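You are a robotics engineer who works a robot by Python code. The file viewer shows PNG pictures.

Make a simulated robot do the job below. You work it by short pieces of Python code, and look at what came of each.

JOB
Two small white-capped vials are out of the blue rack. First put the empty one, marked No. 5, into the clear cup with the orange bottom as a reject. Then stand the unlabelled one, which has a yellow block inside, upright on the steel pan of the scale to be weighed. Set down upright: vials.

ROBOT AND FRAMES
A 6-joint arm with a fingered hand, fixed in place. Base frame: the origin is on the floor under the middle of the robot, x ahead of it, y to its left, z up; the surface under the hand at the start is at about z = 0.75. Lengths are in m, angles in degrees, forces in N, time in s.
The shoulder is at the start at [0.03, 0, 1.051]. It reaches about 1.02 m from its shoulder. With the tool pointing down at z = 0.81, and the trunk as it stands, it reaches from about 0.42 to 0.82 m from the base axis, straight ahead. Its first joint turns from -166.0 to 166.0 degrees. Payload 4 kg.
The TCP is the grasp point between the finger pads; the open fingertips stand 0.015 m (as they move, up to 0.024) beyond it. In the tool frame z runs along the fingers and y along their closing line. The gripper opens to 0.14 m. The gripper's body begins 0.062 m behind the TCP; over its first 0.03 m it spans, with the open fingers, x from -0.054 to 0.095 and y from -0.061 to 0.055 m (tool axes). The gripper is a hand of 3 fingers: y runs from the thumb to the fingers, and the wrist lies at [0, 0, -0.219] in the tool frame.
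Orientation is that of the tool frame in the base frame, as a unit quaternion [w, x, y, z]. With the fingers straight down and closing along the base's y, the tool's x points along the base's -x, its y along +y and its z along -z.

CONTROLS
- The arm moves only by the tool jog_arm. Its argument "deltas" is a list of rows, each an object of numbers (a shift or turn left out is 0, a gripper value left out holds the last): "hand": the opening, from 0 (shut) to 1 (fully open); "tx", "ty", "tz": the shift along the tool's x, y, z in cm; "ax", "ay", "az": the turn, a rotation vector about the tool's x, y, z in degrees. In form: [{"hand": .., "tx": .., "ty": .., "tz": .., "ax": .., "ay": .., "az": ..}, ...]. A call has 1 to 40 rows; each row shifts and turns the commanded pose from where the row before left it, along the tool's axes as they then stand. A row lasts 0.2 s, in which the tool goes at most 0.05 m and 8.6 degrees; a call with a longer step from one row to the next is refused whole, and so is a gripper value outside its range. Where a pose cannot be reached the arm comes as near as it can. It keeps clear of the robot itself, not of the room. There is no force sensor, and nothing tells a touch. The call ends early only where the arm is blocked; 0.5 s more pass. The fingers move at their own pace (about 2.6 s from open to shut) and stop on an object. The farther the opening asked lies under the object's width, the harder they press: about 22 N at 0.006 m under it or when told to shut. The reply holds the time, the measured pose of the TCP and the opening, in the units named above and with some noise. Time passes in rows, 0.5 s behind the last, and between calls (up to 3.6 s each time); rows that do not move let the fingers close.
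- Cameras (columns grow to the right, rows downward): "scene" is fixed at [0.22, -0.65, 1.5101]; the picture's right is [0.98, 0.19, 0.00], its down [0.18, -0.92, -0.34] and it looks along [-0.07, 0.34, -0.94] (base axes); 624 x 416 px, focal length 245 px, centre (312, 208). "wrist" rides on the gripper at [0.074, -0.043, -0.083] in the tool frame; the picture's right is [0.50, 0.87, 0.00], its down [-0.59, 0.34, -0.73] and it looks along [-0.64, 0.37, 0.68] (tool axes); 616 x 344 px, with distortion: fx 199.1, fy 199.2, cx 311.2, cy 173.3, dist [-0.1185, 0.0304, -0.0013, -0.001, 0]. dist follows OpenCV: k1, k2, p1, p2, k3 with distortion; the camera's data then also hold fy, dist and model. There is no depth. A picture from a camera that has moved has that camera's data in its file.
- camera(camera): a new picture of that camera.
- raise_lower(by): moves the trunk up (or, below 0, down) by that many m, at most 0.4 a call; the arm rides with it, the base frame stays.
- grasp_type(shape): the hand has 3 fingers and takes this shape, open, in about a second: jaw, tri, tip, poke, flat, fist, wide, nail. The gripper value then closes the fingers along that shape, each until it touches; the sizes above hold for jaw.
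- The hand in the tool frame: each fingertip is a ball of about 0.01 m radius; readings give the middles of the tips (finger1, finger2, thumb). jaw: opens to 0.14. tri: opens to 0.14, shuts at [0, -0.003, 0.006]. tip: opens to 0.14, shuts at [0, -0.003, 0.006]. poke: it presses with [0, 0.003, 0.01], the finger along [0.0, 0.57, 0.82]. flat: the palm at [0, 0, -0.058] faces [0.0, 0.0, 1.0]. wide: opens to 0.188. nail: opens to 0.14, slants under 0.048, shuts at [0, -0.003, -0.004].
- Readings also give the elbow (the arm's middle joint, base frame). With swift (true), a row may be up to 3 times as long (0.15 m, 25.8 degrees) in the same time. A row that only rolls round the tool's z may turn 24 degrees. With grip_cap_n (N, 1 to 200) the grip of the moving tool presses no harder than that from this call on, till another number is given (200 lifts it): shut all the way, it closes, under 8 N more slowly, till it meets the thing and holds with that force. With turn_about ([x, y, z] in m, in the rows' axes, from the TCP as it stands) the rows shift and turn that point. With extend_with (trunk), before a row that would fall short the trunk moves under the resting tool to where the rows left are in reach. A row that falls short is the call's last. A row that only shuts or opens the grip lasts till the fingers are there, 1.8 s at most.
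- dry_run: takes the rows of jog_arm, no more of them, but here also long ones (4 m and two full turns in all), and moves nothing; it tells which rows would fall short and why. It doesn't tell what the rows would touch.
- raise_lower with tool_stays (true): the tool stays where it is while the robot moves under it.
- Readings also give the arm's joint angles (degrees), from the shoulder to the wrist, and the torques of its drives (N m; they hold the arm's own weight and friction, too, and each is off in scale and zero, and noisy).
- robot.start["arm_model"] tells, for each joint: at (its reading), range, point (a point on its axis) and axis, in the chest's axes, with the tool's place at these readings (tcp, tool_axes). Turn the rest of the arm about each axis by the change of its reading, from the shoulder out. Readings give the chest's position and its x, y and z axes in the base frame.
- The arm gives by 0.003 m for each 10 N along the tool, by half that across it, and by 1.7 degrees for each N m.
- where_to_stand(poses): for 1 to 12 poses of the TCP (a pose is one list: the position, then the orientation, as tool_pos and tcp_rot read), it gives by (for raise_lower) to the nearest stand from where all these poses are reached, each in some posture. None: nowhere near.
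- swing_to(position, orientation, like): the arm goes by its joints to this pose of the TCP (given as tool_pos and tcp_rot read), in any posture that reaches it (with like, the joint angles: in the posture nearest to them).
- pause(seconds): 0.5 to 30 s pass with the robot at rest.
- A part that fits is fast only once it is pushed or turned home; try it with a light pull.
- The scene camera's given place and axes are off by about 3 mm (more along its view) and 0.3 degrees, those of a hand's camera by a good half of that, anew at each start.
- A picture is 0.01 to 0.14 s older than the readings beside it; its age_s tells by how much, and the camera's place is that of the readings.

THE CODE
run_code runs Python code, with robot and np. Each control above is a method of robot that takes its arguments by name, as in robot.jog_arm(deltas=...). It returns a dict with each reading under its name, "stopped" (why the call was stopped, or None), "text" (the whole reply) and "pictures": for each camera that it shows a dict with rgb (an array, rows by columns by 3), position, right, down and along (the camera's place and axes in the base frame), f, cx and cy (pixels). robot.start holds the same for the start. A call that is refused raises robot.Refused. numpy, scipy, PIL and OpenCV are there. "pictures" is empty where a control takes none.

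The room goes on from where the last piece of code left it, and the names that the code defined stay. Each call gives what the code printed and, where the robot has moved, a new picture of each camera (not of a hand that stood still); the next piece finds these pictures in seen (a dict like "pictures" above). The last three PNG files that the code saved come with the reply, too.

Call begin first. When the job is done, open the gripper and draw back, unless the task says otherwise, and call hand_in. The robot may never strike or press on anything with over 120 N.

Request:
begin()

```text
The code runs in /workdir/runs/start0.
time_s: 0.0
tool_pos: [0.3385, -0.3045, 1.0893]
tcp_rot: [-0.001, 0.0, 1.0, 0.0]
grip_width: 0.1399
shape: jaw
fingertips: [[0.0701, 0.0398, 0.005], [-0.0695, 0.0404, 0.0058], [0.0005, -0.0803, 0.0063]]
joint angles: [44.6, 2.3, 0.0, 108.5, 0.0, 90.0, -134.6]
joint torques: [0.48, -11.25, -0.79, -11.95, -0.12, -0.01, 0.02]
elbow: [0.0373, -0.0076, 1.4143]
trunk travel left (down, up): [-0.05, 0.54]
chest position: [-0.001, -0.0009, 1.0515]
chest axes: [[1.0, -0.0004, -0.0001], [0.0004, 1.0, 0.0], [0.0001, 0.0, 1.0]]
at 0 s; pictures: scene, wrist
```

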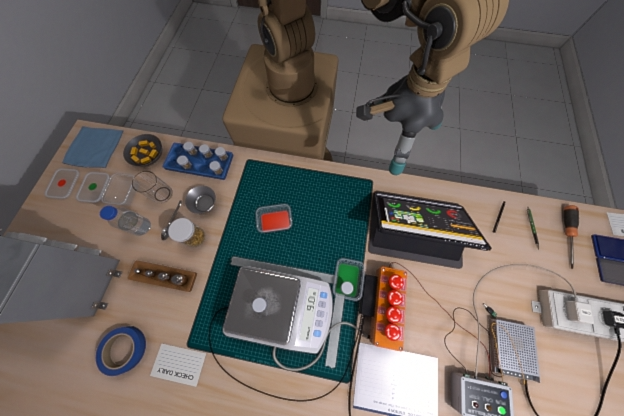

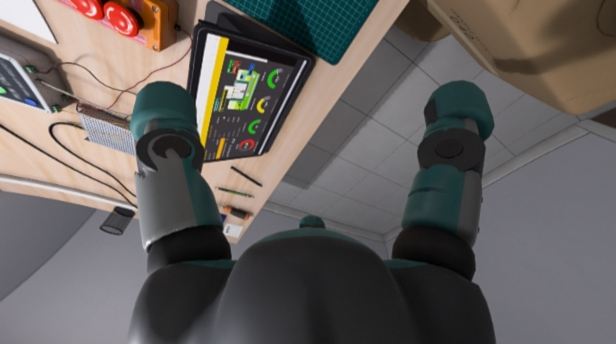

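```python
import numpy as np, cv2
from PIL import Image
s=robot.start
for k,v in s.items():
    if k not in('pictures',): print(k, v)
for k,p in s['pictures'].items():
    print(k,{a:b for a,b in p.items() if a!='rgb'})
def save(img,name,box=None,sc=3):
    im=Image.fromarray(img)
    if box: im=im.crop(box)
    im=im.resize((int(im.width*sc),int(im.height*sc)),Image.BICUBIC); im.save(name)
sc=s['pictures']['scene']['rgb']
save(sc,'a.png',(200,180,400,380),5)
save(sc,'b.png',(30,110,250,300),5)
save(sc,'c.png',None,2.4)
```

```text
stopped None
text time_s: 0.0
tool_pos: [0.3385, -0.3045, 1.0893]
tcp_rot: [-0.001, 0.0, 1.0, 0.0]
grip_width: 0.1399
shape: jaw
fingertips: [[0.0701, 0.0398, 0.005], [-0.0695, 0.0404, 0.0058], [0.0005, -0.0803, 0.0063]]
joint angles: [44.6, 2.3, 0.0, 108.5, 0.0, 90.0, -134.6]
joint torques: [0.48, -11.25, -0.79, -11.95, -0.12, -0.01, 0.02]
elbow: [0.0373, -0.0076, 1.4143]
trunk travel left (down, up): [-0.05, 0.54]
chest position: [-0.001, -0.0009, 1.0515]
chest axes: [[1.0, -0.0004, -0.0001], [0.0004, 1.0, 0.0], [0.0001, 0.0, 1.0]]
time_s 0.0
tool_pos [0.3385, -0.3045, 1.0893]
tcp_rot [-0.001, 0.0, 1.0, 0.0]
grip_width 0.1399
shape jaw
fingertips [[0.0701, 0.0398, 0.005], [-0.0695, 0.0404, 0.0058], [0.0005, -0.0803, 0.0063]]
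joint angles [44.6, 2.3, 0.0, 108.5, 0.0, 90.0, -134.6]
joint torques [0.48, -11.25, -0.79, -11.95, -0.12, -0.01, 0.02]
elbow [0.0373, -0.0076, 1.4143]
trunk travel left (down, up) [-0.05, 0.54]
chest position [-0.001, -0.0009, 1.0515]
chest axes [[1.0, -0.0004, -0.0001], [0.0004, 1.0, 0.0], [0.0001, 0.0, 1.0]]
arm_model {'at': [44.58, 2.28, 0.0, 108.47, 0.0, 90.0, -134.55], 'range': [[-164.0, 164.0], [-52.0, 84.0], [0.0, 0.0], [28.0, 167.0], [-164.0, 164.0], [-115.0, 115.0], [-172.0, 172.0]], 'point': [[0.0299, 0.0, -0.1654], [0.0299, 0.0, 0.0002], [0.033, -0.003, 0.1094], [0.0401, -0.0101, 0.364], [0.2671, -0.2338, 0.2575], [0.3384, -0.304, 0.2575], [0.3384, -0.304, 0.1925]], 'axis': [[0.0001, 0.0, -1.0], [0.0, 0.0, 0.0], [0.0, 0.0, 0.0], [0.0, 0.0, 0.0], [0.7123, -0.7019, 0.0001], [0.7019, 0.7123, 0.0], [0.0001, -0.0001, -1.0]], 'slides': [False, False, False, False, False, False, False], 'tcp': [0.3384, -0.304, 0.0385], 'tool_axes': [[-1.0, 0.0005, -0.0001], [0.0005, 1.0, -0.0001], [0.0001, -0.0001, -1.0]]}
scene {'position': array([ 0.22  , -0.65  ,  1.5101]), 'right': array([0.9818, 0.1898, 0.    ]), 'down': array([ 0.1782, -0.9217, -0.3447]), 'along': array([-0.0654,  0.3384, -0.9387]), 'f': 244.8, 'cx': 312.0, 'cy': 208.0, 'age_s': 0.042}
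wrist {'position': array([ 0.265 , -0.3465,  1.1721]), 'right': array([-0.5004,  0.8658,  0.0011]), 'down': array([0.5885, 0.3392, 0.7339]), 'along': array([ 0.635 ,  0.3679, -0.6793]), 'f': 199.1, 'cx': 311.2, 'cy': 173.3, 'fy': 199.2, 'dist': array([-0.1185,  0.0304, -0.0013, -0.001 ,  0.    ]), 'model': 'radial', 'age_s': 0.024}
at 0 s; pictures: a.png, b.png, c.png
```

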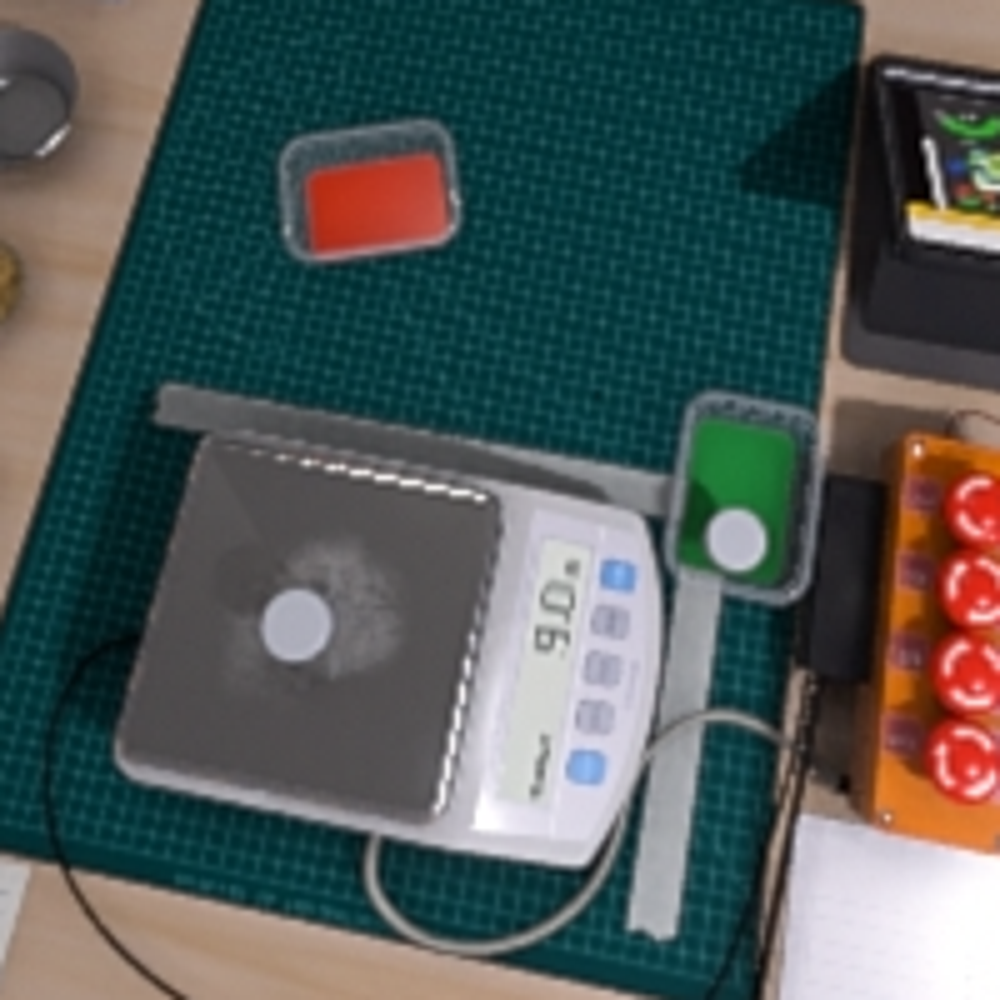

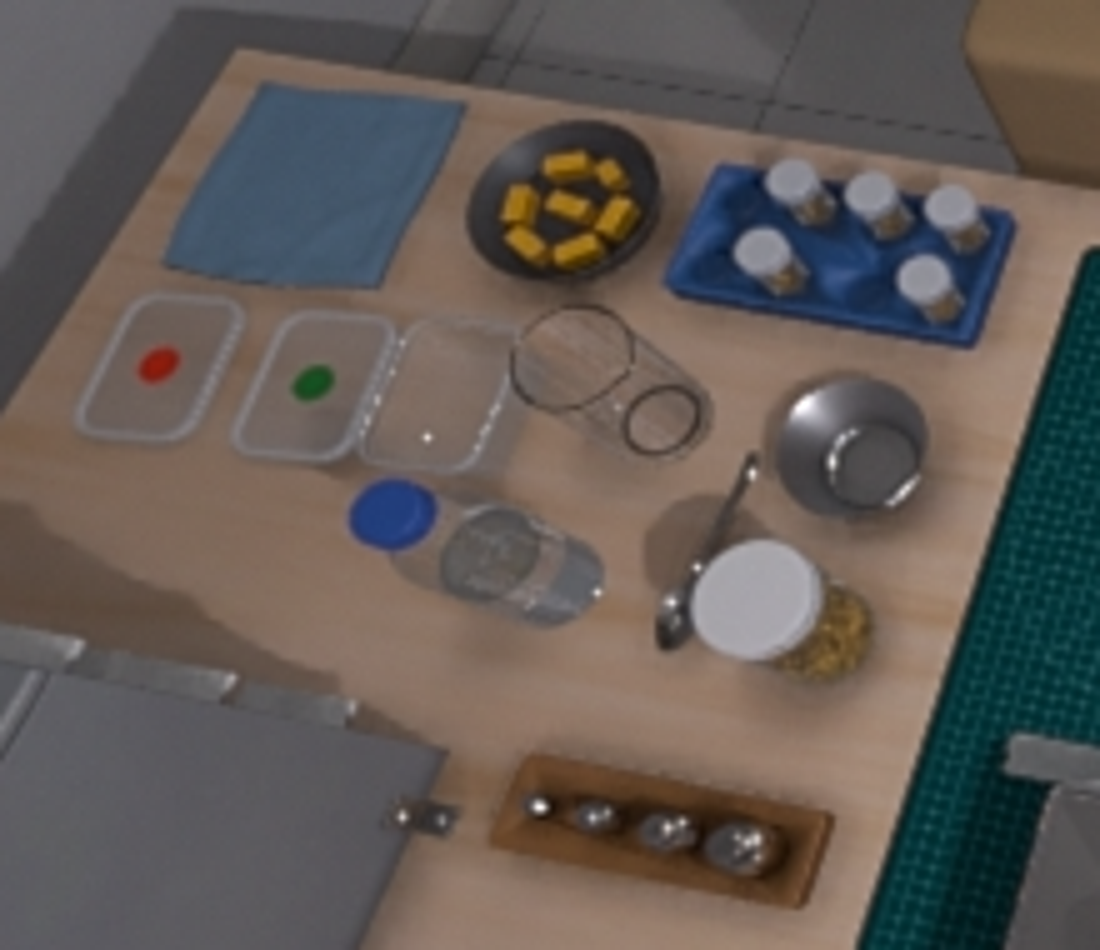

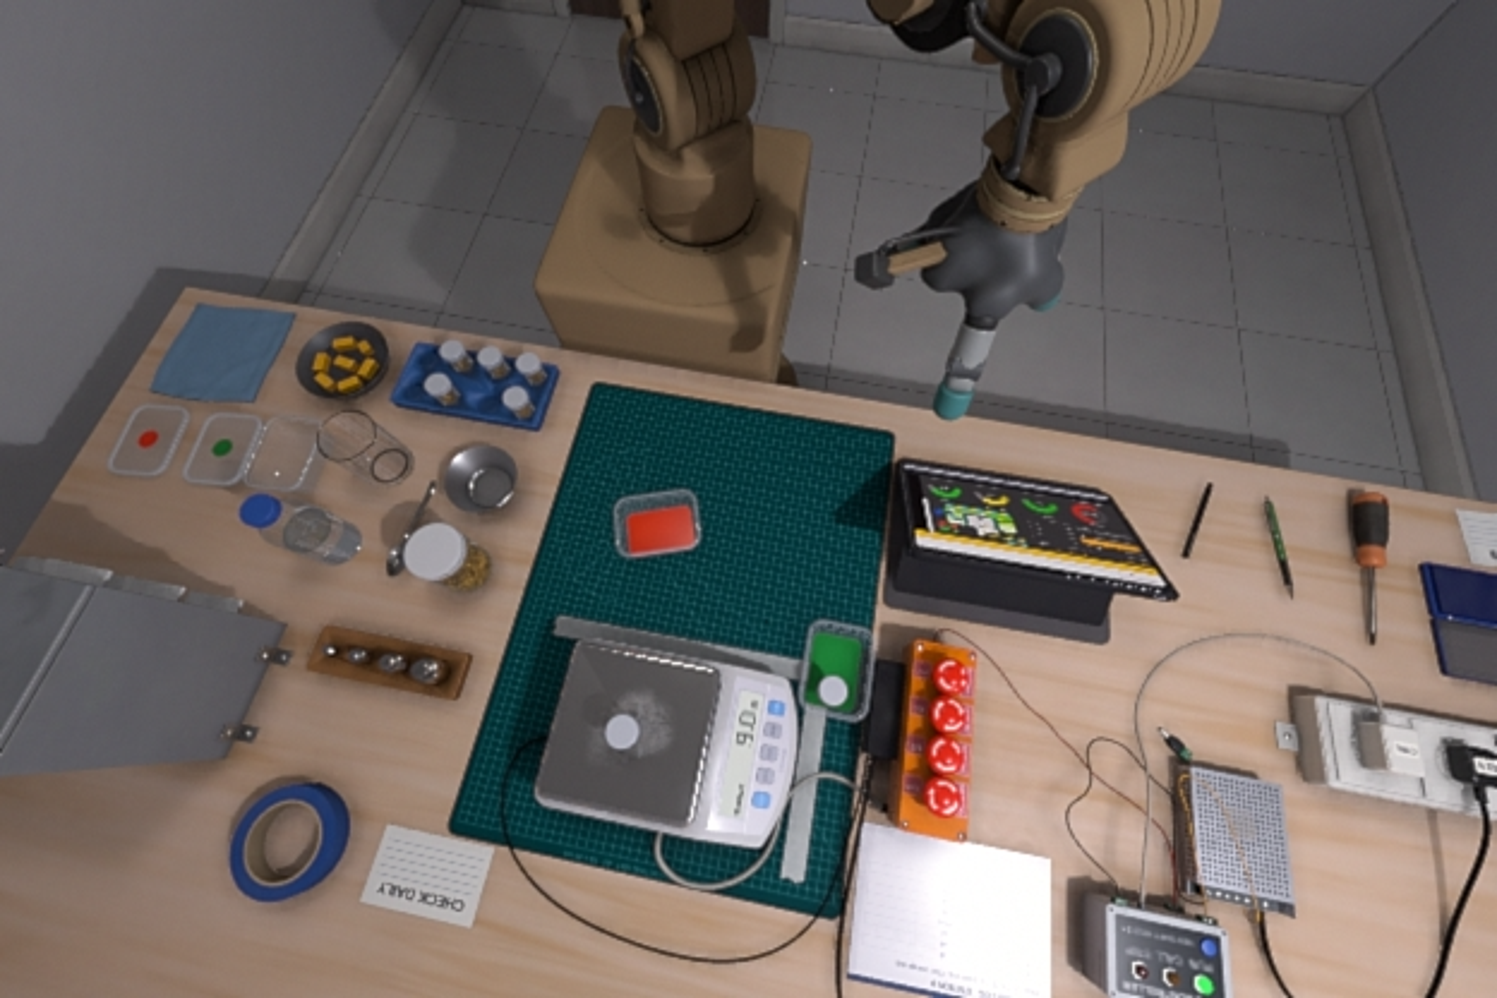

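```python
from scipy.spatial.transform import Rotation as Rot
def q2R(q): return Rot.from_quat([q[1],q[2],q[3],q[0]]).as_matrix()
def R2q(R):
    q=Rot.from_matrix(R).as_quat(); return [q[3],q[0],q[1],q[2]]
def ray(p,u,v):
    if 'dist' in p:
        K=np.array([[p['f'],0,p['cx']],[0,p['fy'],p['cy']],[0,0,1.]])
        x,y=cv2.undistortPointsIter(np.array([[[u,v]]],float),K,np.array(p['dist']),None,None,(3,100,1e-9))[0,0]
    else: x,y=(u-p['cx'])/p['f'],(v-p['cy'])/p['f']
    d=x*np.array(p['right'])+y*np.array(p['down'])+np.array(p['along'])
    return np.array(p['position']),d/np.linalg.norm(d)
def onz(p,u,v,z):
    o,d=ray(p,u,v); return o+d*(z-o[2])/d[2]
def proj(p,X):
    X=np.atleast_2d(np.array(X,float))-np.array(p['position'])
    c=np.stack([X@np.array(p['right']),X@np.array(p['down']),X@np.array(p['along'])],1)
    if 'dist' in p:
        K=np.array([[p['f'],0,p['cx']],[0,p['fy'],p['cy']],[0,0,1.]])
        return cv2.projectPoints(c,np.zeros(3),np.zeros(3),K,np.array(p['dist']))[0][:,0]
    return np.stack([p['cx']+p['f']*c[:,0]/c[:,2],p['cy']+p['f']*c[:,1]/c[:,2]],1)
def tri(obs):
    A=np.zeros((3,3));b=np.zeros(3)
    for p,u,v in obs:
        o,d=ray(p,u,v);M=np.eye(3)-np.outer(d,d);A+=M;b+=M@o
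    X=np.linalg.solve(A,b)
    return X,[np.round(proj(p,X)[0]-[u,v],1) for p,u,v in obs]
np.set_printoptions(precision=4,suppress=True)
S0=s['pictures']['scene']
for n,u,v,z in [('vialA',259.4,305,0.86),('vialB',347.2,287.8,0.81),('orange',275.5,220.5,0.755),('green',348,280,0.755),('pan1',241,267,.8),('pan2',300,278,.8),('pan3',288,344,.8),('pan4',223,334,.8),('tabletTL',375,192,0.85),('tablet',372,250,0.75),('buttons',396,283,0.82),('jar',181,230,.85),('bottle',108,213,.9),('rack',200,160,.77)]:
    print(n,onz(S0,u,v,z))
print(s['arm_model'])
```

```text
vialA [ 0.0956 -0.6909  0.86  ]
vialB [ 0.3092 -0.6065  0.81  ]
orange [ 0.06   -0.4423  0.755 ]
green [ 0.3154 -0.5809  0.755 ]
pan1 [ 0.0065 -0.6075  0.8   ]
pan2 [ 0.1772 -0.6051  0.8   ]
pan3 [ 0.1806 -0.7708  0.8   ]
pan4 [ 0.0096 -0.7804  0.8   ]
tabletTL [ 0.3465 -0.3276  0.85  ]
tablet [ 0.3768 -0.4772  0.75  ]
buttons [ 0.4355 -0.5699  0.82  ]
jar [-0.1713 -0.5452  0.85  ]
bottle [-0.3476 -0.5459  0.9   ]
rack [-0.2469 -0.2827  0.77  ]
{'at': [44.58, 2.28, 0.0, 108.47, 0.0, 90.0, -134.55], 'range': [[-164.0, 164.0], [-52.0, 84.0], [0.0, 0.0], [28.0, 167.0], [-164.0, 164.0], [-115.0, 115.0], [-172.0, 172.0]], 'point': [[0.0299, 0.0, -0.1654], [0.0299, 0.0, 0.0002], [0.033, -0.003, 0.1094], [0.0401, -0.0101, 0.364], [0.2671, -0.2338, 0.2575], [0.3384, -0.304, 0.2575], [0.3384, -0.304, 0.1925]], 'axis': [[0.0001, 0.0, -1.0], [0.0, 0.0, 0.0], [0.0, 0.0, 0.0], [0.0, 0.0, 0.0], [0.7123, -0.7019, 0.0001], [0.7019, 0.7123, 0.0], [0.0001, -0.0001, -1.0]], 'slides': [False, False, False, False, False, False, False], 'tcp': [0.3384, -0.304, 0.0385], 'tool_axes': [[-1.0, 0.0005, -0.0001], [0.0005, 1.0, -0.0001], [0.0001, -0.0001, -1.0]]}
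at 0 s; pictures: none, as the robot has not moved
```

```python
from scipy.spatial.transform import Slerp
last=s
def Rdown(yaw): return Rot.from_euler('z',yaw,degrees=True).as_matrix()@np.diag([-1.,1,-1])
cmdP=np.array(s['tool_pos']); cmdR=q2R(s['tcp_rot'])
def plan(P0,R0,P,R,step=0.03,astep=7,hand=None):
    P=np.array(P,float)
    rv=Rot.from_matrix(R0.T@R).as_rotvec(degrees=True)
    n=int(max(1,np.ceil(np.linalg.norm(P-P0)/step),np.ceil(np.linalg.norm(rv)/astep)))
    rows=[];Rc=R0.copy();dR=Rot.from_rotvec(rv/n,degrees=True).as_matrix()
    for i in range(n):
        t=Rc.T@(P-P0)/n*100
        r=dict(tx=float(t[0]),ty=float(t[1]),tz=float(t[2]),ax=float(rv[0]/n),ay=float(rv[1]/n),az=float(rv[2]/n))
        if hand is not None: r['hand']=float(hand)
        rows.append(r);Rc=Rc@dR
    return rows
def rep(r):
    R=q2R(r['tcp_rot'])
    print('t',r['time_s'],'pos',r['tool_pos'],'z',R[:,2].round(3),'yaw',round(np.degrees(np.arctan2(-R[0,1],R[1,1])),1),'w',r['grip_width'],'stopped',r['stopped'])
    print('  j',r['joint angles'],'tq',r['joint torques']); print('  tips',r['fingertips'])
def move(P,R=None,step=0.03,astep=7,hand=None,quiet=False,**kw):
    global cmdP,cmdR,last
    if R is None: R=cmdR
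    rows=plan(cmdP,cmdR,P,R,step,astep,hand)
    for i in range(0,len(rows),40):
        r=robot.jog_arm(deltas=rows[i:i+40],**kw); last=r
        if r['stopped']:
            print('STOPPED',r['text']); cmdP=np.array(r['tool_pos']);cmdR=q2R(r['tcp_rot']); raise RuntimeError('stopped')
    cmdP=np.array(P,float);cmdR=R.copy()
    if not quiet: rep(r)
    return r
def dry(P,R): 
    print(robot.dry_run(deltas=plan(cmdP,cmdR,P,R,0.05,8))['text'])
dry([0.17,-0.47,1.02],Rdown(-120))
r=move([0.17,-0.47,1.02],Rdown(-120))
print(r['text'])
```

```text
every row is in reach
fingertips at the last pose, as now bent (base frame): [[0.24, -0.429, 1.014], [0.17, -0.55, 1.013], [0.101, -0.429, 1.013]]
t 4.1 pos [0.17, -0.4697, 1.0203] z [-0.     0.004 -1.   ] yaw -120.2 w 0.1399 stopped None
  j [73.5, 15.5, 0.0, 118.8, 0.1, 90.2, -43.3] tq [0.28, -15.04, -0.88, -11.23, -0.15, 0.05, 0.04]
  tips [[0.0701, 0.0398, 0.005], [-0.0695, 0.0404, 0.0058], [0.0005, -0.0803, 0.0063]]
time_s: 4.1
tool_pos: [0.17, -0.4697, 1.0203]
tcp_rot: [-0.002, 0.867, 0.499, 0.001]
grip_width: 0.1399
shape: jaw
fingertips: [[0.0701, 0.0398, 0.005], [-0.0695, 0.0404, 0.0058], [0.0005, -0.0803, 0.0063]]
joint angles: [73.5, 15.5, 0.0, 118.8, 0.1, 90.2, -43.3]
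joint torques: [0.28, -15.04, -0.88, -11.23, -0.15, 0.05, 0.04]
elbow: [0.0609, -0.0927, 1.4031]
joints allow a turn about the tool's z of: [210.0, -120.0]
trunk travel left (down, up): [-0.05, 0.54]
chest position: [-0.001, -0.0009, 1.0515]
chest axes: [[1.0, 0.0, -0.0001], [0.0, 1.0, 0.0], [0.0001, 0.0, 1.0]]
at 4 s; pictures: scene, wrist
```

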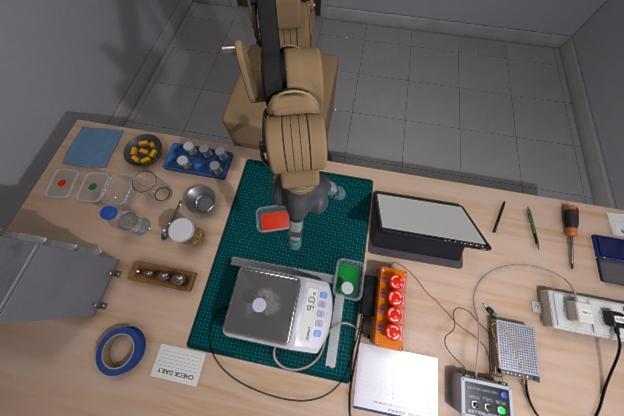

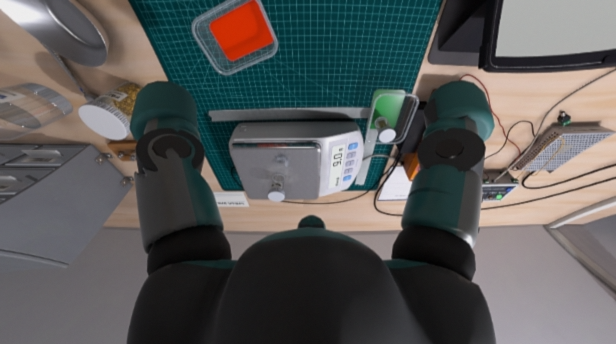

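```python
W1=seen['wrist'];S1=seen['scene']
save(W1['rgb'],'a.png',(210,70,440,220),6)
save(W1['rgb'],'b.png',(170,0,310,90),7)
save(S1['rgb'],'c.png',(330,170,510,300),6)
print({a:b for a,b in W1.items() if a!='rgb'})
```

```text
{'position': array([ 0.1722, -0.3854,  1.1043]), 'right': array([ 1.    , -0.0031,  0.0002]), 'down': array([-0.0023, -0.6816,  0.7317]), 'along': array([-0.0021, -0.7317, -0.6816]), 'f': 199.1, 'cx': 311.2, 'cy': 173.3, 'fy': 199.2, 'dist': array([-0.1185,  0.0304, -0.0013, -0.001 ,  0.    ]), 'model': 'radial', 'age_s': 0.03}
at 4 s; pictures: a.png, b.png, c.png
```

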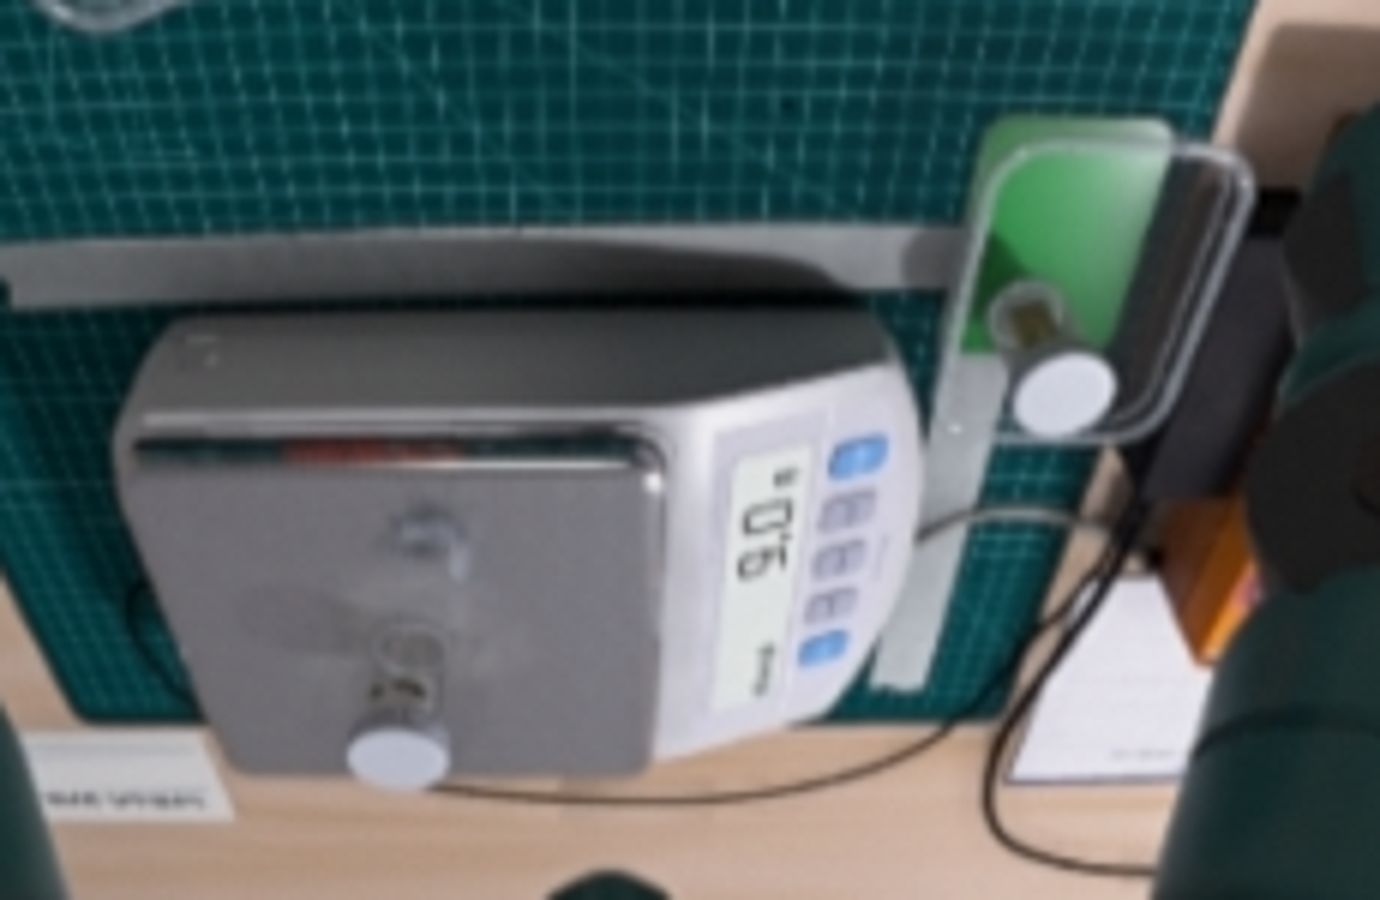

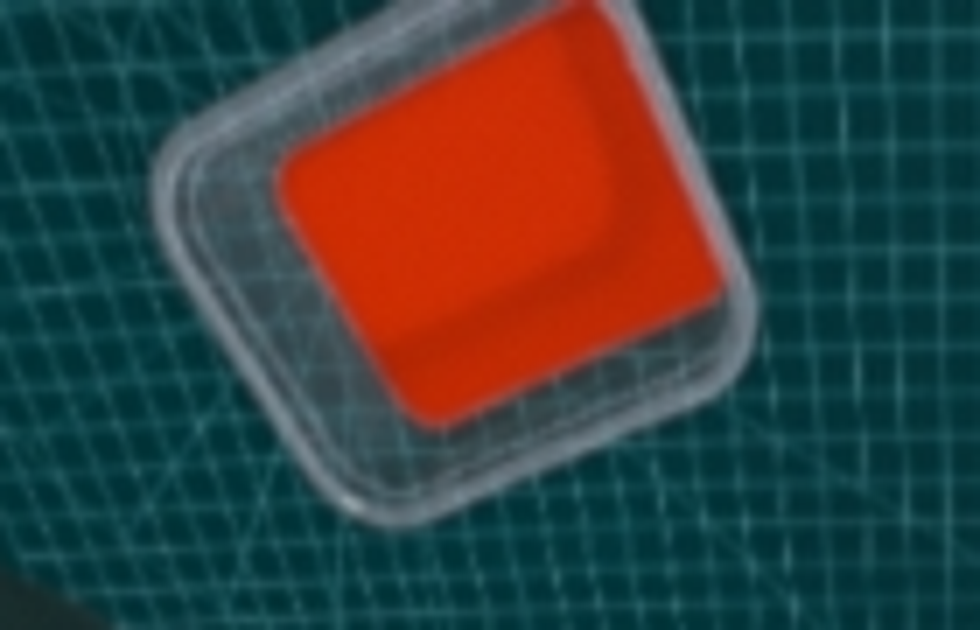

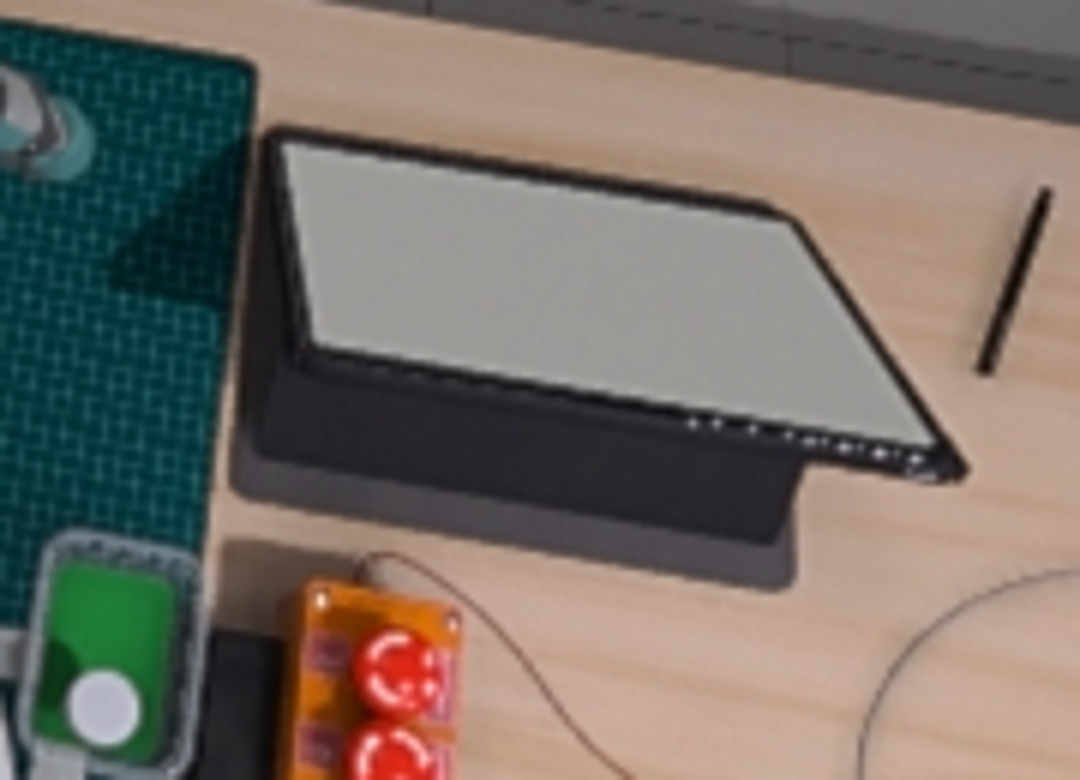

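```python
def px(x,y,box,sc): return (box[0]+(x+.5)/sc-.5, box[1]+(y+.5)/sc-.5)
ba=(210,70);bs=(200,180)
print('capA',tri([(W1,*px(398,759,ba,6)),(S0,*px(297,625,bs,5))]))
print('capB',tri([(W1,*px(1065,393,ba,6)),(S0,*px(736,539,bs,5))]))
print('pan corner',tri([(W1,*px(650,470,ba,6)),(S0,*px(492,500,bs,5))]))
print('orange c1',tri([(W1,*px(275,175,(170,0),7)),(S0,*px(306,172,bs,5))]))
print('orange c2',tri([(W1,*px(430,435,(170,0),7)),(S0,*px(313,256,bs,5))]))
print('rim c2',tri([(W1,*px(385,520,(170,0),7)),(S0,*px(297,258,bs,5))]))
print('rim c1',tri([(W1,*px(160,175,(170,0),7)),(S0,*px(283,148,bs,5))]))
print('green rim',tri([(W1,*px(1240,165,ba,6)),(S0,*px(818,420,bs,5))]))
print('green rim',tri([(W1,*px(1150,430,ba,6)),(S0,*px(797,597,bs,5))]))
print('tablet top', tri([(W1,489,69),(S1,*px(300,365,(330,170),6))]))
```

```text
capA (array([ 0.1015, -0.6891,  0.8805]), [array([-1.6,  0.2]), array([1.2, 0.4])])
capB (array([ 0.311 , -0.6043,  0.8041]), [array([-1.4,  0.3]), array([ 0.9, -0.2])])
pan corner (array([ 0.1791, -0.6117,  0.8332]), [array([-2.4,  0.3]), array([1.6, 0.1])])
orange c1 (array([ 0.0129, -0.432 ,  0.7543]), [array([-4., -1.]), array([1.4, 1. ])])
orange c2 (array([ 0.034 , -0.4863,  0.7591]), [array([-3.9, -0.4]), array([1.8, 0.9])])
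rim c2 (array([ 0.031 , -0.4956,  0.7879]), [array([-3.4, -0.3]), array([1.5, 0.8])])
rim c1 (array([ 0.0012, -0.427 ,  0.7801]), [array([-4.2, -1.2]), array([1.3, 1. ])])
green rim (array([ 0.3472, -0.5311,  0.7954]), [array([-0.3,  0.1]), array([ 0.2, -0.1])])
green rim (array([ 0.3497, -0.6272,  0.7927]), [array([-1.3,  0.3]), array([ 0.9, -0.2])])
tablet top (array([ 0.3636, -0.4522,  0.8894]), [array([-2.5,  1.2]), array([ 0.7, -0.5])])
at 4 s; pictures: none, as the robot has not moved
```

```python
r=move([0.10,-0.60,0.93],Rdown(-120))
W2=robot.camera(camera='wrist')['pictures']['wrist']
u,v=proj(W2,[0.1,-0.689,0.86])[0];print(u,v)
def crop(p,X,name,h=60,sc=7,rot=False):
    u,v=proj(p,X)[0];b=(int(u-h),int(v-h),int(u+h),int(v+h));save(p['rgb'],name,b,sc);print(name,'box',b,'sc',sc)
    if rot: Image.open(name).rotate(180).save(name)
    return b
b2=crop(W2,[0.1,-0.689,0.86],'a.png',50,9)
```

```text
t 5.8 pos [0.0982, -0.6013, 0.9289] z [ 0.001  0.005 -1.   ] yaw -120.0 w 0.1399 stopped None
  j [83.5, 38.6, 0.0, 124.0, 0.1, 90.3, -53.5] tq [0.43, -22.31, -0.75, -10.42, -0.2, 0.01, 0.06]
  tips [[0.0701, 0.0398, 0.005], [-0.0695, 0.0404, 0.0058], [0.0005, -0.0803, 0.0063]]
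311.00112250848406 179.66157419383578
a.png box (261, 129, 361, 229) sc 9
at 6 s; pictures: scene, wrist, a.png
```

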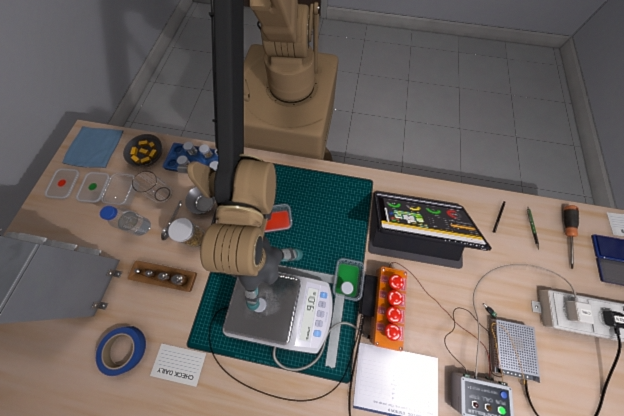

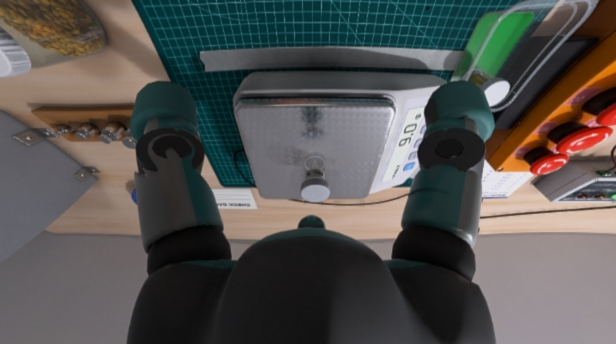

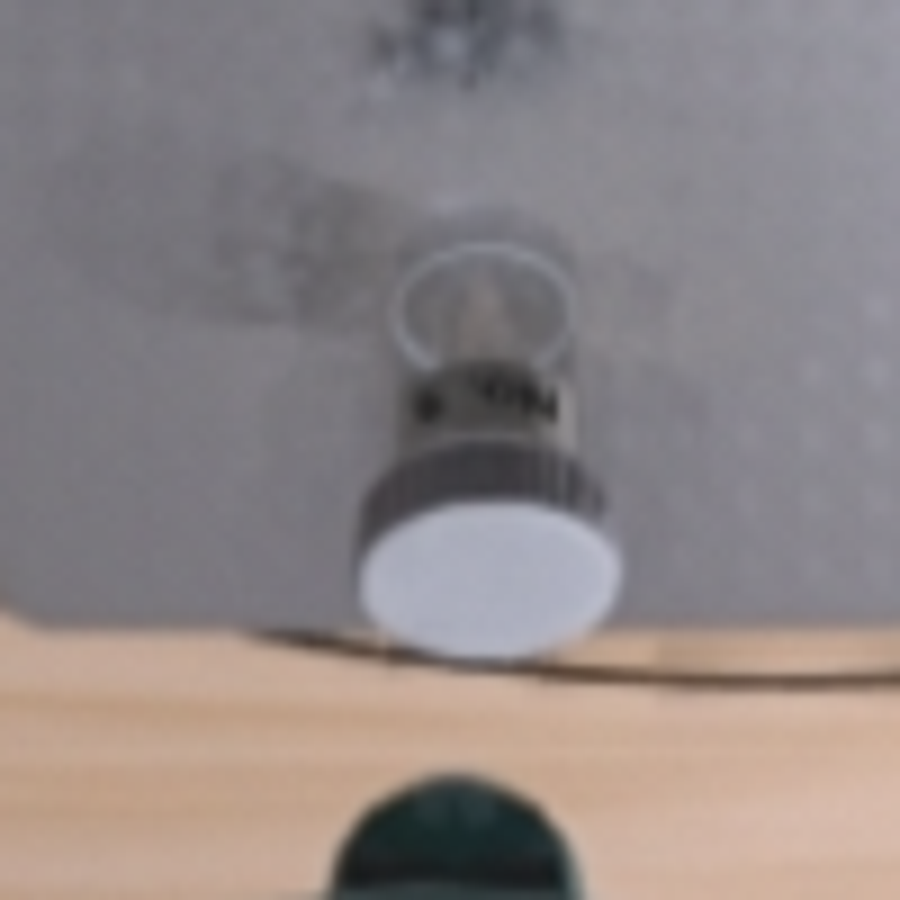

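```python
def sync(r=None):
    global cmdP,cmdR
    r=r or last
    cmdP=np.array(r['tool_pos']);cmdR=q2R(r['tcp_rot'])
def grip(h,n=1,**kw):
    global last
    last=robot.jog_arm(deltas=[{'hand':float(h)}]+[{}]*(n-1),**kw); rep(last); return last
def wr(): return robot.camera(camera='wrist')['pictures']['wrist']
sync()
move([0.10,-0.60,0.95],Rdown(-120))
for h in (0.7,0.5,0.35,0.22):
    grip(h,3)
    save(wr()['rgb'],f'g{int(h*100)}.png',None,1.5)
```

```text
t 6.4 pos [0.0999, -0.5971, 0.9487] z [ 0.002 -0.003 -1.   ] yaw -120.1 w 0.1399 stopped None
  j [83.4, 36.0, 0.0, 121.7, 0.1, 89.7, -53.4] tq [0.5, -21.65, -0.78, -11.36, -0.1, 0.06, 0.02]
  tips [[0.0701, 0.0398, 0.005], [-0.0695, 0.0404, 0.0058], [0.0005, -0.0803, 0.0063]]
t 8.1 pos [0.0991, -0.5974, 0.9505] z [ 0.002 -0.003 -1.   ] yaw -120.1 w 0.0983 stopped None
  j [83.4, 36.1, 0.0, 121.5, 0.1, 89.8, -53.4] tq [0.53, -21.88, -0.82, -10.89, -0.12, 0.07, 0.01]
  tips [[0.0512, 0.029, 0.0052], [-0.0505, 0.0291, 0.0053], [0.0003, -0.0594, 0.0062]]
t 9.7 pos [0.0991, -0.5974, 0.9505] z [ 0.002 -0.003 -1.   ] yaw -120.1 w 0.0692 stopped None
  j [83.4, 36.1, 0.0, 121.5, 0.1, 89.8, -53.4] tq [0.57, -21.76, -0.79, -10.9, -0.11, 0.05, 0.02]
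  tips [[0.0389, 0.0222, 0.005], [-0.0384, 0.022, 0.0058], [-0.0002, -0.0447, 0.0056]]
t 11.6 pos [0.0991, -0.5974, 0.9505] z [ 0.002 -0.003 -1.   ] yaw -120.1 w 0.0486 stopped None
  j [83.4, 36.1, 0.0, 121.5, 0.1, 89.8, -53.4] tq [0.57, -22.06, -0.81, -10.96, -0.1, 0.06, 0.03]
  tips [[0.0299, 0.0168, 0.006], [-0.03, 0.0169, 0.0049], [0.0003, -0.0351, 0.0062]]
t 13.1 pos [0.0991, -0.5974, 0.9505] z [ 0.002 -0.003 -1.   ] yaw -120.1 w 0.0309 stopped None
  j [83.4, 36.1, 0.0, 121.5, 0.1, 89.8, -53.4] tq [0.59, -21.78, -0.78, -10.89, -0.11, 0.05, 0.03]
  tips [[0.0207, 0.0124, 0.0052], [-0.021, 0.0122, 0.0049], [-0.0002, -0.0248, 0.0051]]
at 13 s; pictures: scene, wrist, g50.png, g35.png, g22.png
```

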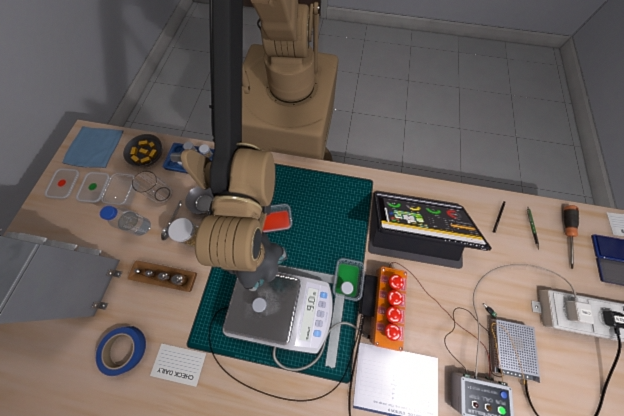

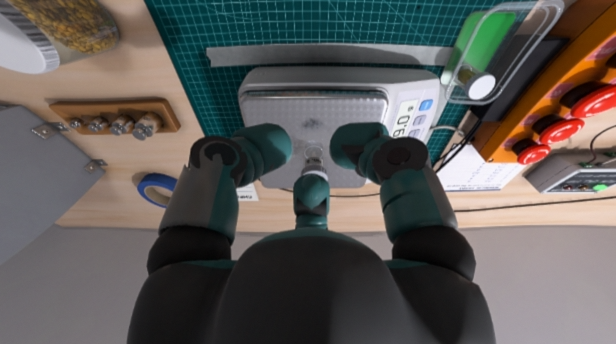

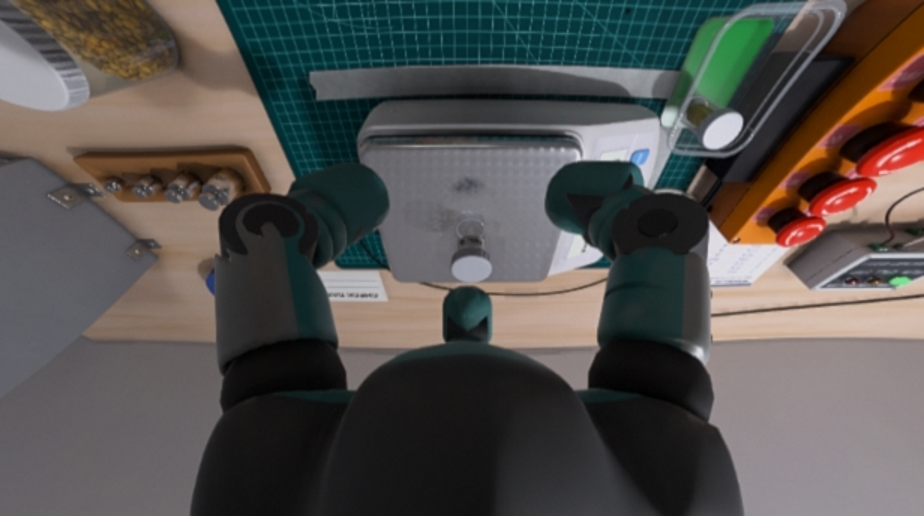

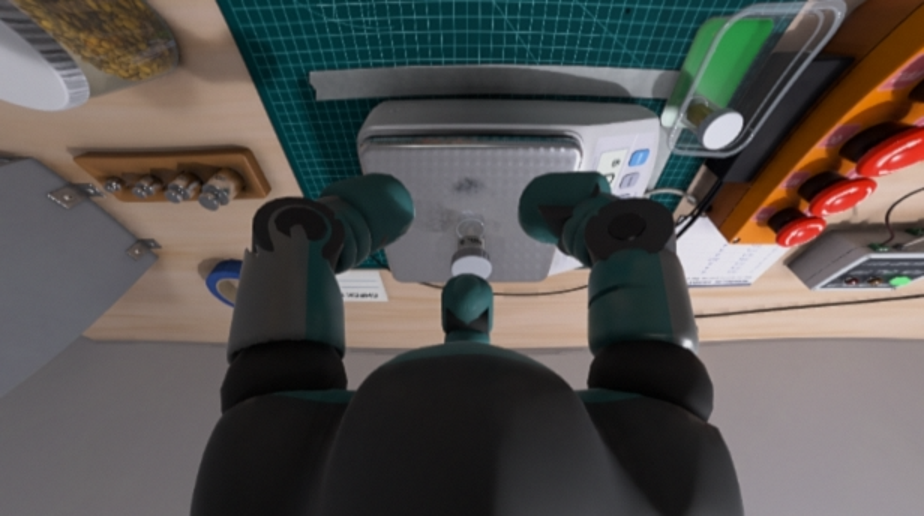

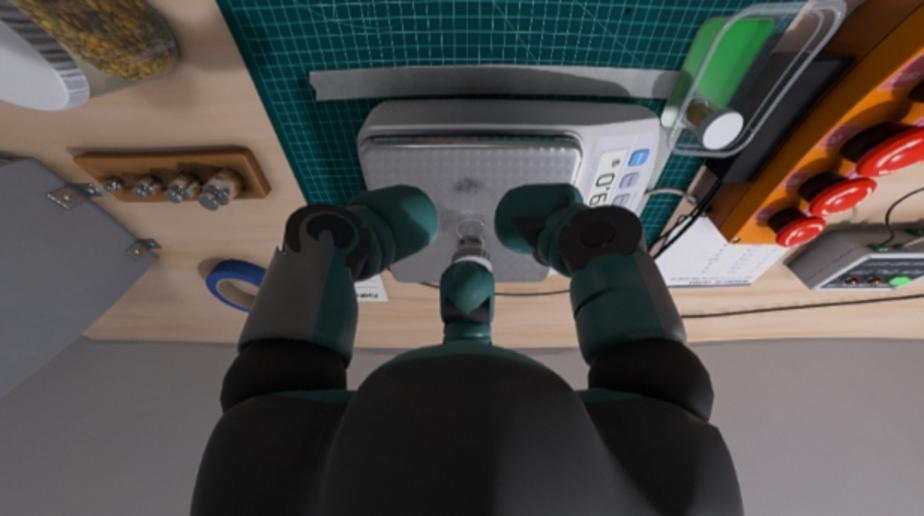

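```python
grip(0.6,2)
VA=[]
for P,yaw in [([0.102,-0.66,0.93],-120),([0.102,-0.689,0.92],-60),([0.102,-0.689,0.92],-180)]:
    move(P,Rdown(yaw)); robot.pause(seconds=0.5); p=wr(); VA.append(p)
bA=[crop(p,[0.102,-0.689,0.87],f'{n}.png',50,8) for p,n in zip(VA,'abc')]
```

```text
t 14.6 pos [0.0991, -0.5974, 0.9505] z [ 0.002 -0.003 -1.   ] yaw -120.1 w 0.0832 stopped None
  j [83.4, 36.1, 0.0, 121.5, 0.1, 89.8, -53.4] tq [0.68, -21.78, -0.79, -10.97, -0.11, 0.04, 0.02]
  tips [[0.0449, 0.0258, 0.0052], [-0.0448, 0.0264, 0.0054], [0.0003, -0.0517, 0.0048]]
t 15.7 pos [0.1035, -0.6599, 0.9305] z [ 0.003 -0.001 -1.   ] yaw -120.1 w 0.0833 stopped None
  j [83.7, 46.5, 0.0, 116.8, 0.1, 89.9, -53.7] tq [0.48, -25.05, -0.74, -11.16, -0.14, -0.01, 0.06]
  tips [[0.0449, 0.0258, 0.0052], [-0.0448, 0.0264, 0.0054], [0.0003, -0.0517, 0.0048]]
t 18.3 pos [0.103, -0.688, 0.9209] z [-0.001 -0.002 -1.   ] yaw -59.9 w 0.0833 stopped None
  j [83.9, 51.4, 0.0, 114.3, 0.0, 89.9, -114.0] tq [0.7, -26.6, -0.74, -11.43, -0.2, -0.07, 0.08]
  tips [[0.0449, 0.0258, 0.0052], [-0.0448, 0.0264, 0.0054], [0.0003, -0.0517, 0.0048]]
t 22.9 pos [0.1033, -0.6877, 0.9189] z [ 0.    -0.004 -1.   ] yaw -180.0 w 0.0833 stopped None
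  j [83.8, 51.3, 0.0, 114.6, -0.2, 89.7, 6.2] tq [0.84, -26.41, -0.71, -11.54, 0.0, 0.06, 0.01]
  tips [[0.0449, 0.0258, 0.0052], [-0.0448, 0.0264, 0.0054], [0.0003, -0.0517, 0.0048]]
a.png box (259, 91, 359, 191) sc 8
b.png box (259, 68, 359, 168) sc 8
c.png box (260, 76, 360, 176) sc 8
at 23 s; pictures: scene, wrist, a.png, b.png, c.png
```

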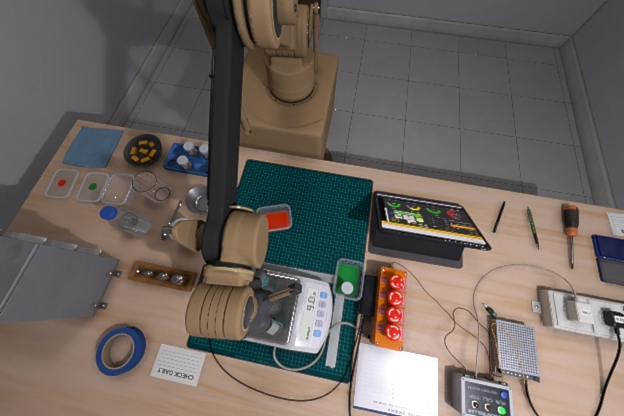

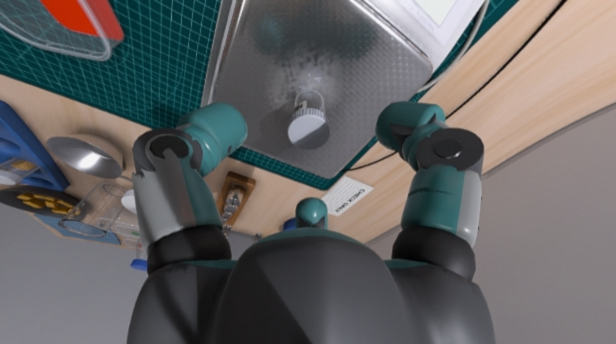

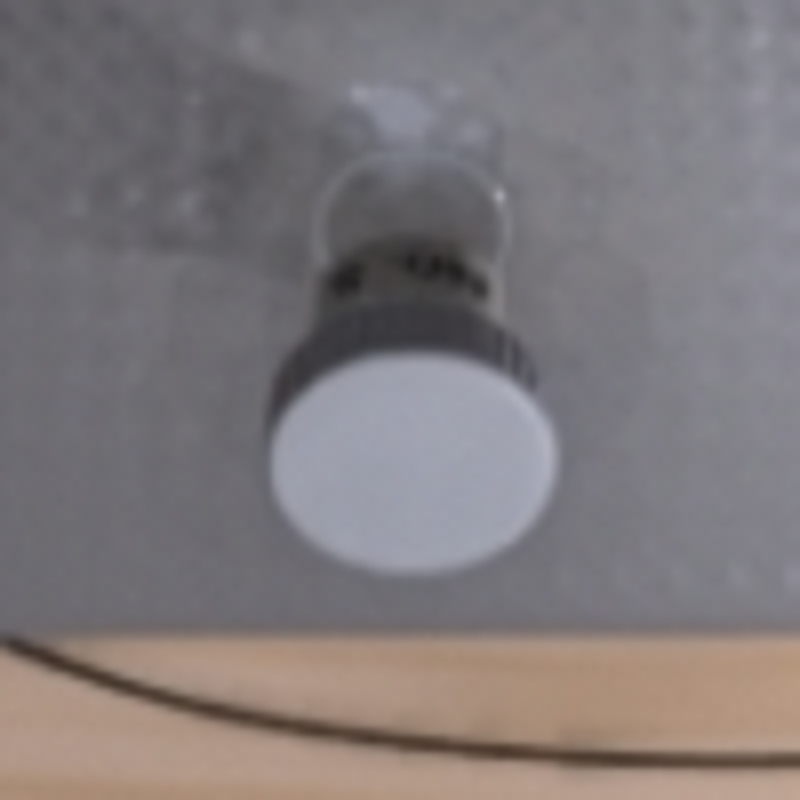

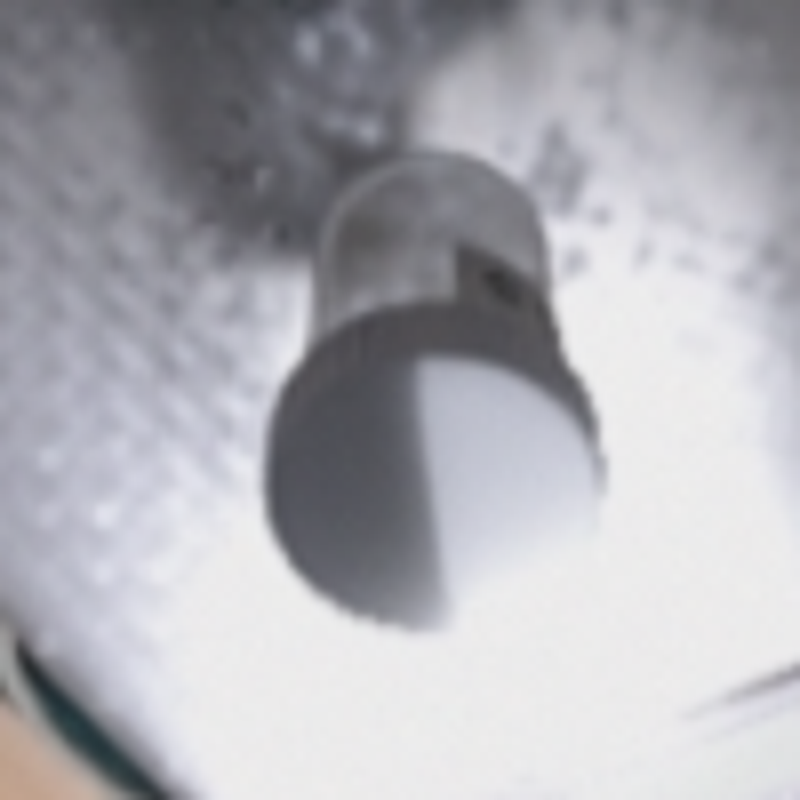

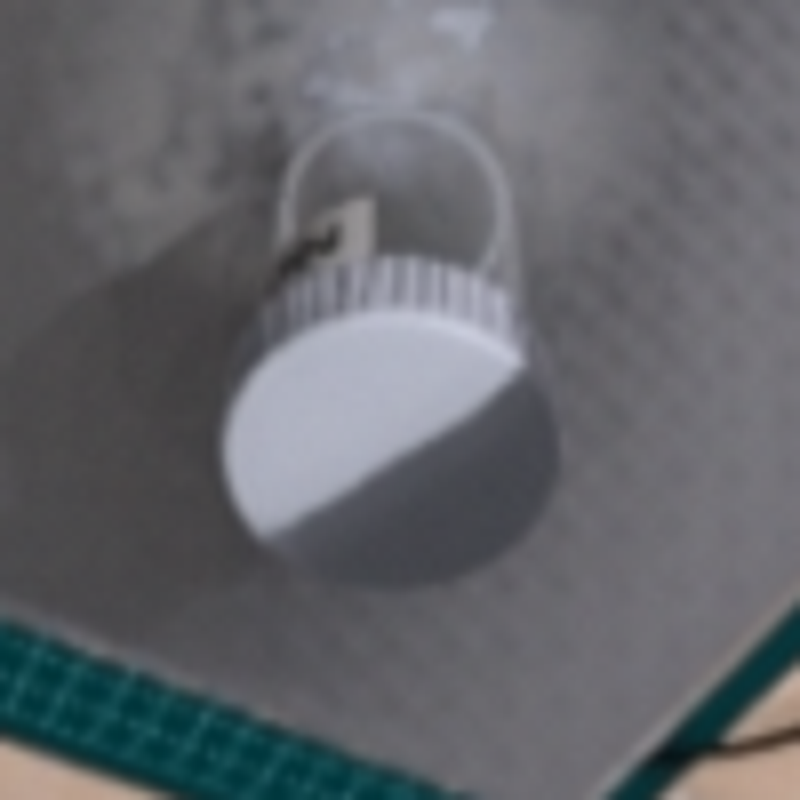

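```python
from scipy.optimize import least_squares
def fitc(obs,x0,fix=None):
    def res(q):
        if fix:
            q=q.copy()
            for k,v in fix.items(): q[k]=v
        out=[]
        for p,pts in obs:
            for u,v in pts:
                X=onz(p,u,v,q[2]); out.append(np.hypot(X[0]-q[0],X[1]-q[1])-q[3])
        return np.array(out)*1000
    o=least_squares(res,x0); q=o.x
    if fix:
        for k,v in fix.items(): q[k]=v
    return q,np.round(o.fun,1)
def P_(pts,b,sc): return [px(x,y,b,sc) for x,y in pts]
obsA=[(W2,P_([(361,582),(490,502),(621,575),(490,659)],b2,9)),
(VA[0],P_([(271,463),(414,351),(558,460),(414,575)],bA[0],8)),
(VA[1],P_([(267,490),(440,357),(602,490),(430,632)],bA[1],8)),
(VA[2],P_([(223,450),(390,310),(559,450),(390,591)],bA[2],8))]
print(fitc(obsA,[0.1,-0.689,0.88,0.017]))
obsAb=[(W2,P_([(393,310),(485,243),(575,305)],b2,9)),
(VA[0],P_([(316,230),(412,152),(510,225)],bA[0],8)),
(VA[1],P_([(318,255),(435,153),(548,255)],bA[1],8)),
(VA[2],P_([(280,215),(395,108),(512,215)],bA[2],8))]
print(fitc(obsAb,[0.1,-0.689,0.83,0.014]))
obsAc=[(W2,P_([(485,441)],b2,9)),
(VA[0],P_([(412,302)],bA[0],8)),
(VA[1],P_([(435,301)],bA[1],8)),
(VA[2],P_([(392,256)],bA[2],8))]
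qA=fitc(obsA,[0.1,-0.689,0.88,0.017])[0]
print(fitc(obsAc,[0.1,-0.689,0.87,0.017],{0:qA[0],1:qA[1],3:qA[3]}))
```

```text
(array([ 0.1041, -0.6867,  0.8829,  0.0154]), array([-0.1,  1.2,  0.6, -1.2,  0.9, -0.5, -0.9,  1.3,  0.3, -1.6, -0.6,
        1.1,  0.5,  0.2, -1. , -0. ]))
(array([ 0.1038, -0.6868,  0.8365,  0.0126]), array([-0.3,  1.7,  0.5,  0.6, -1.6, -0.9,  0.5, -1.2,  0.2,  0.8,  0. ,
       -0.1]))
(array([ 0.1041, -0.6867,  0.8737,  0.0154]), array([ 1.2, -1. , -1.3,  0. ]))
at 23 s; pictures: none, as the robot has not moved
```

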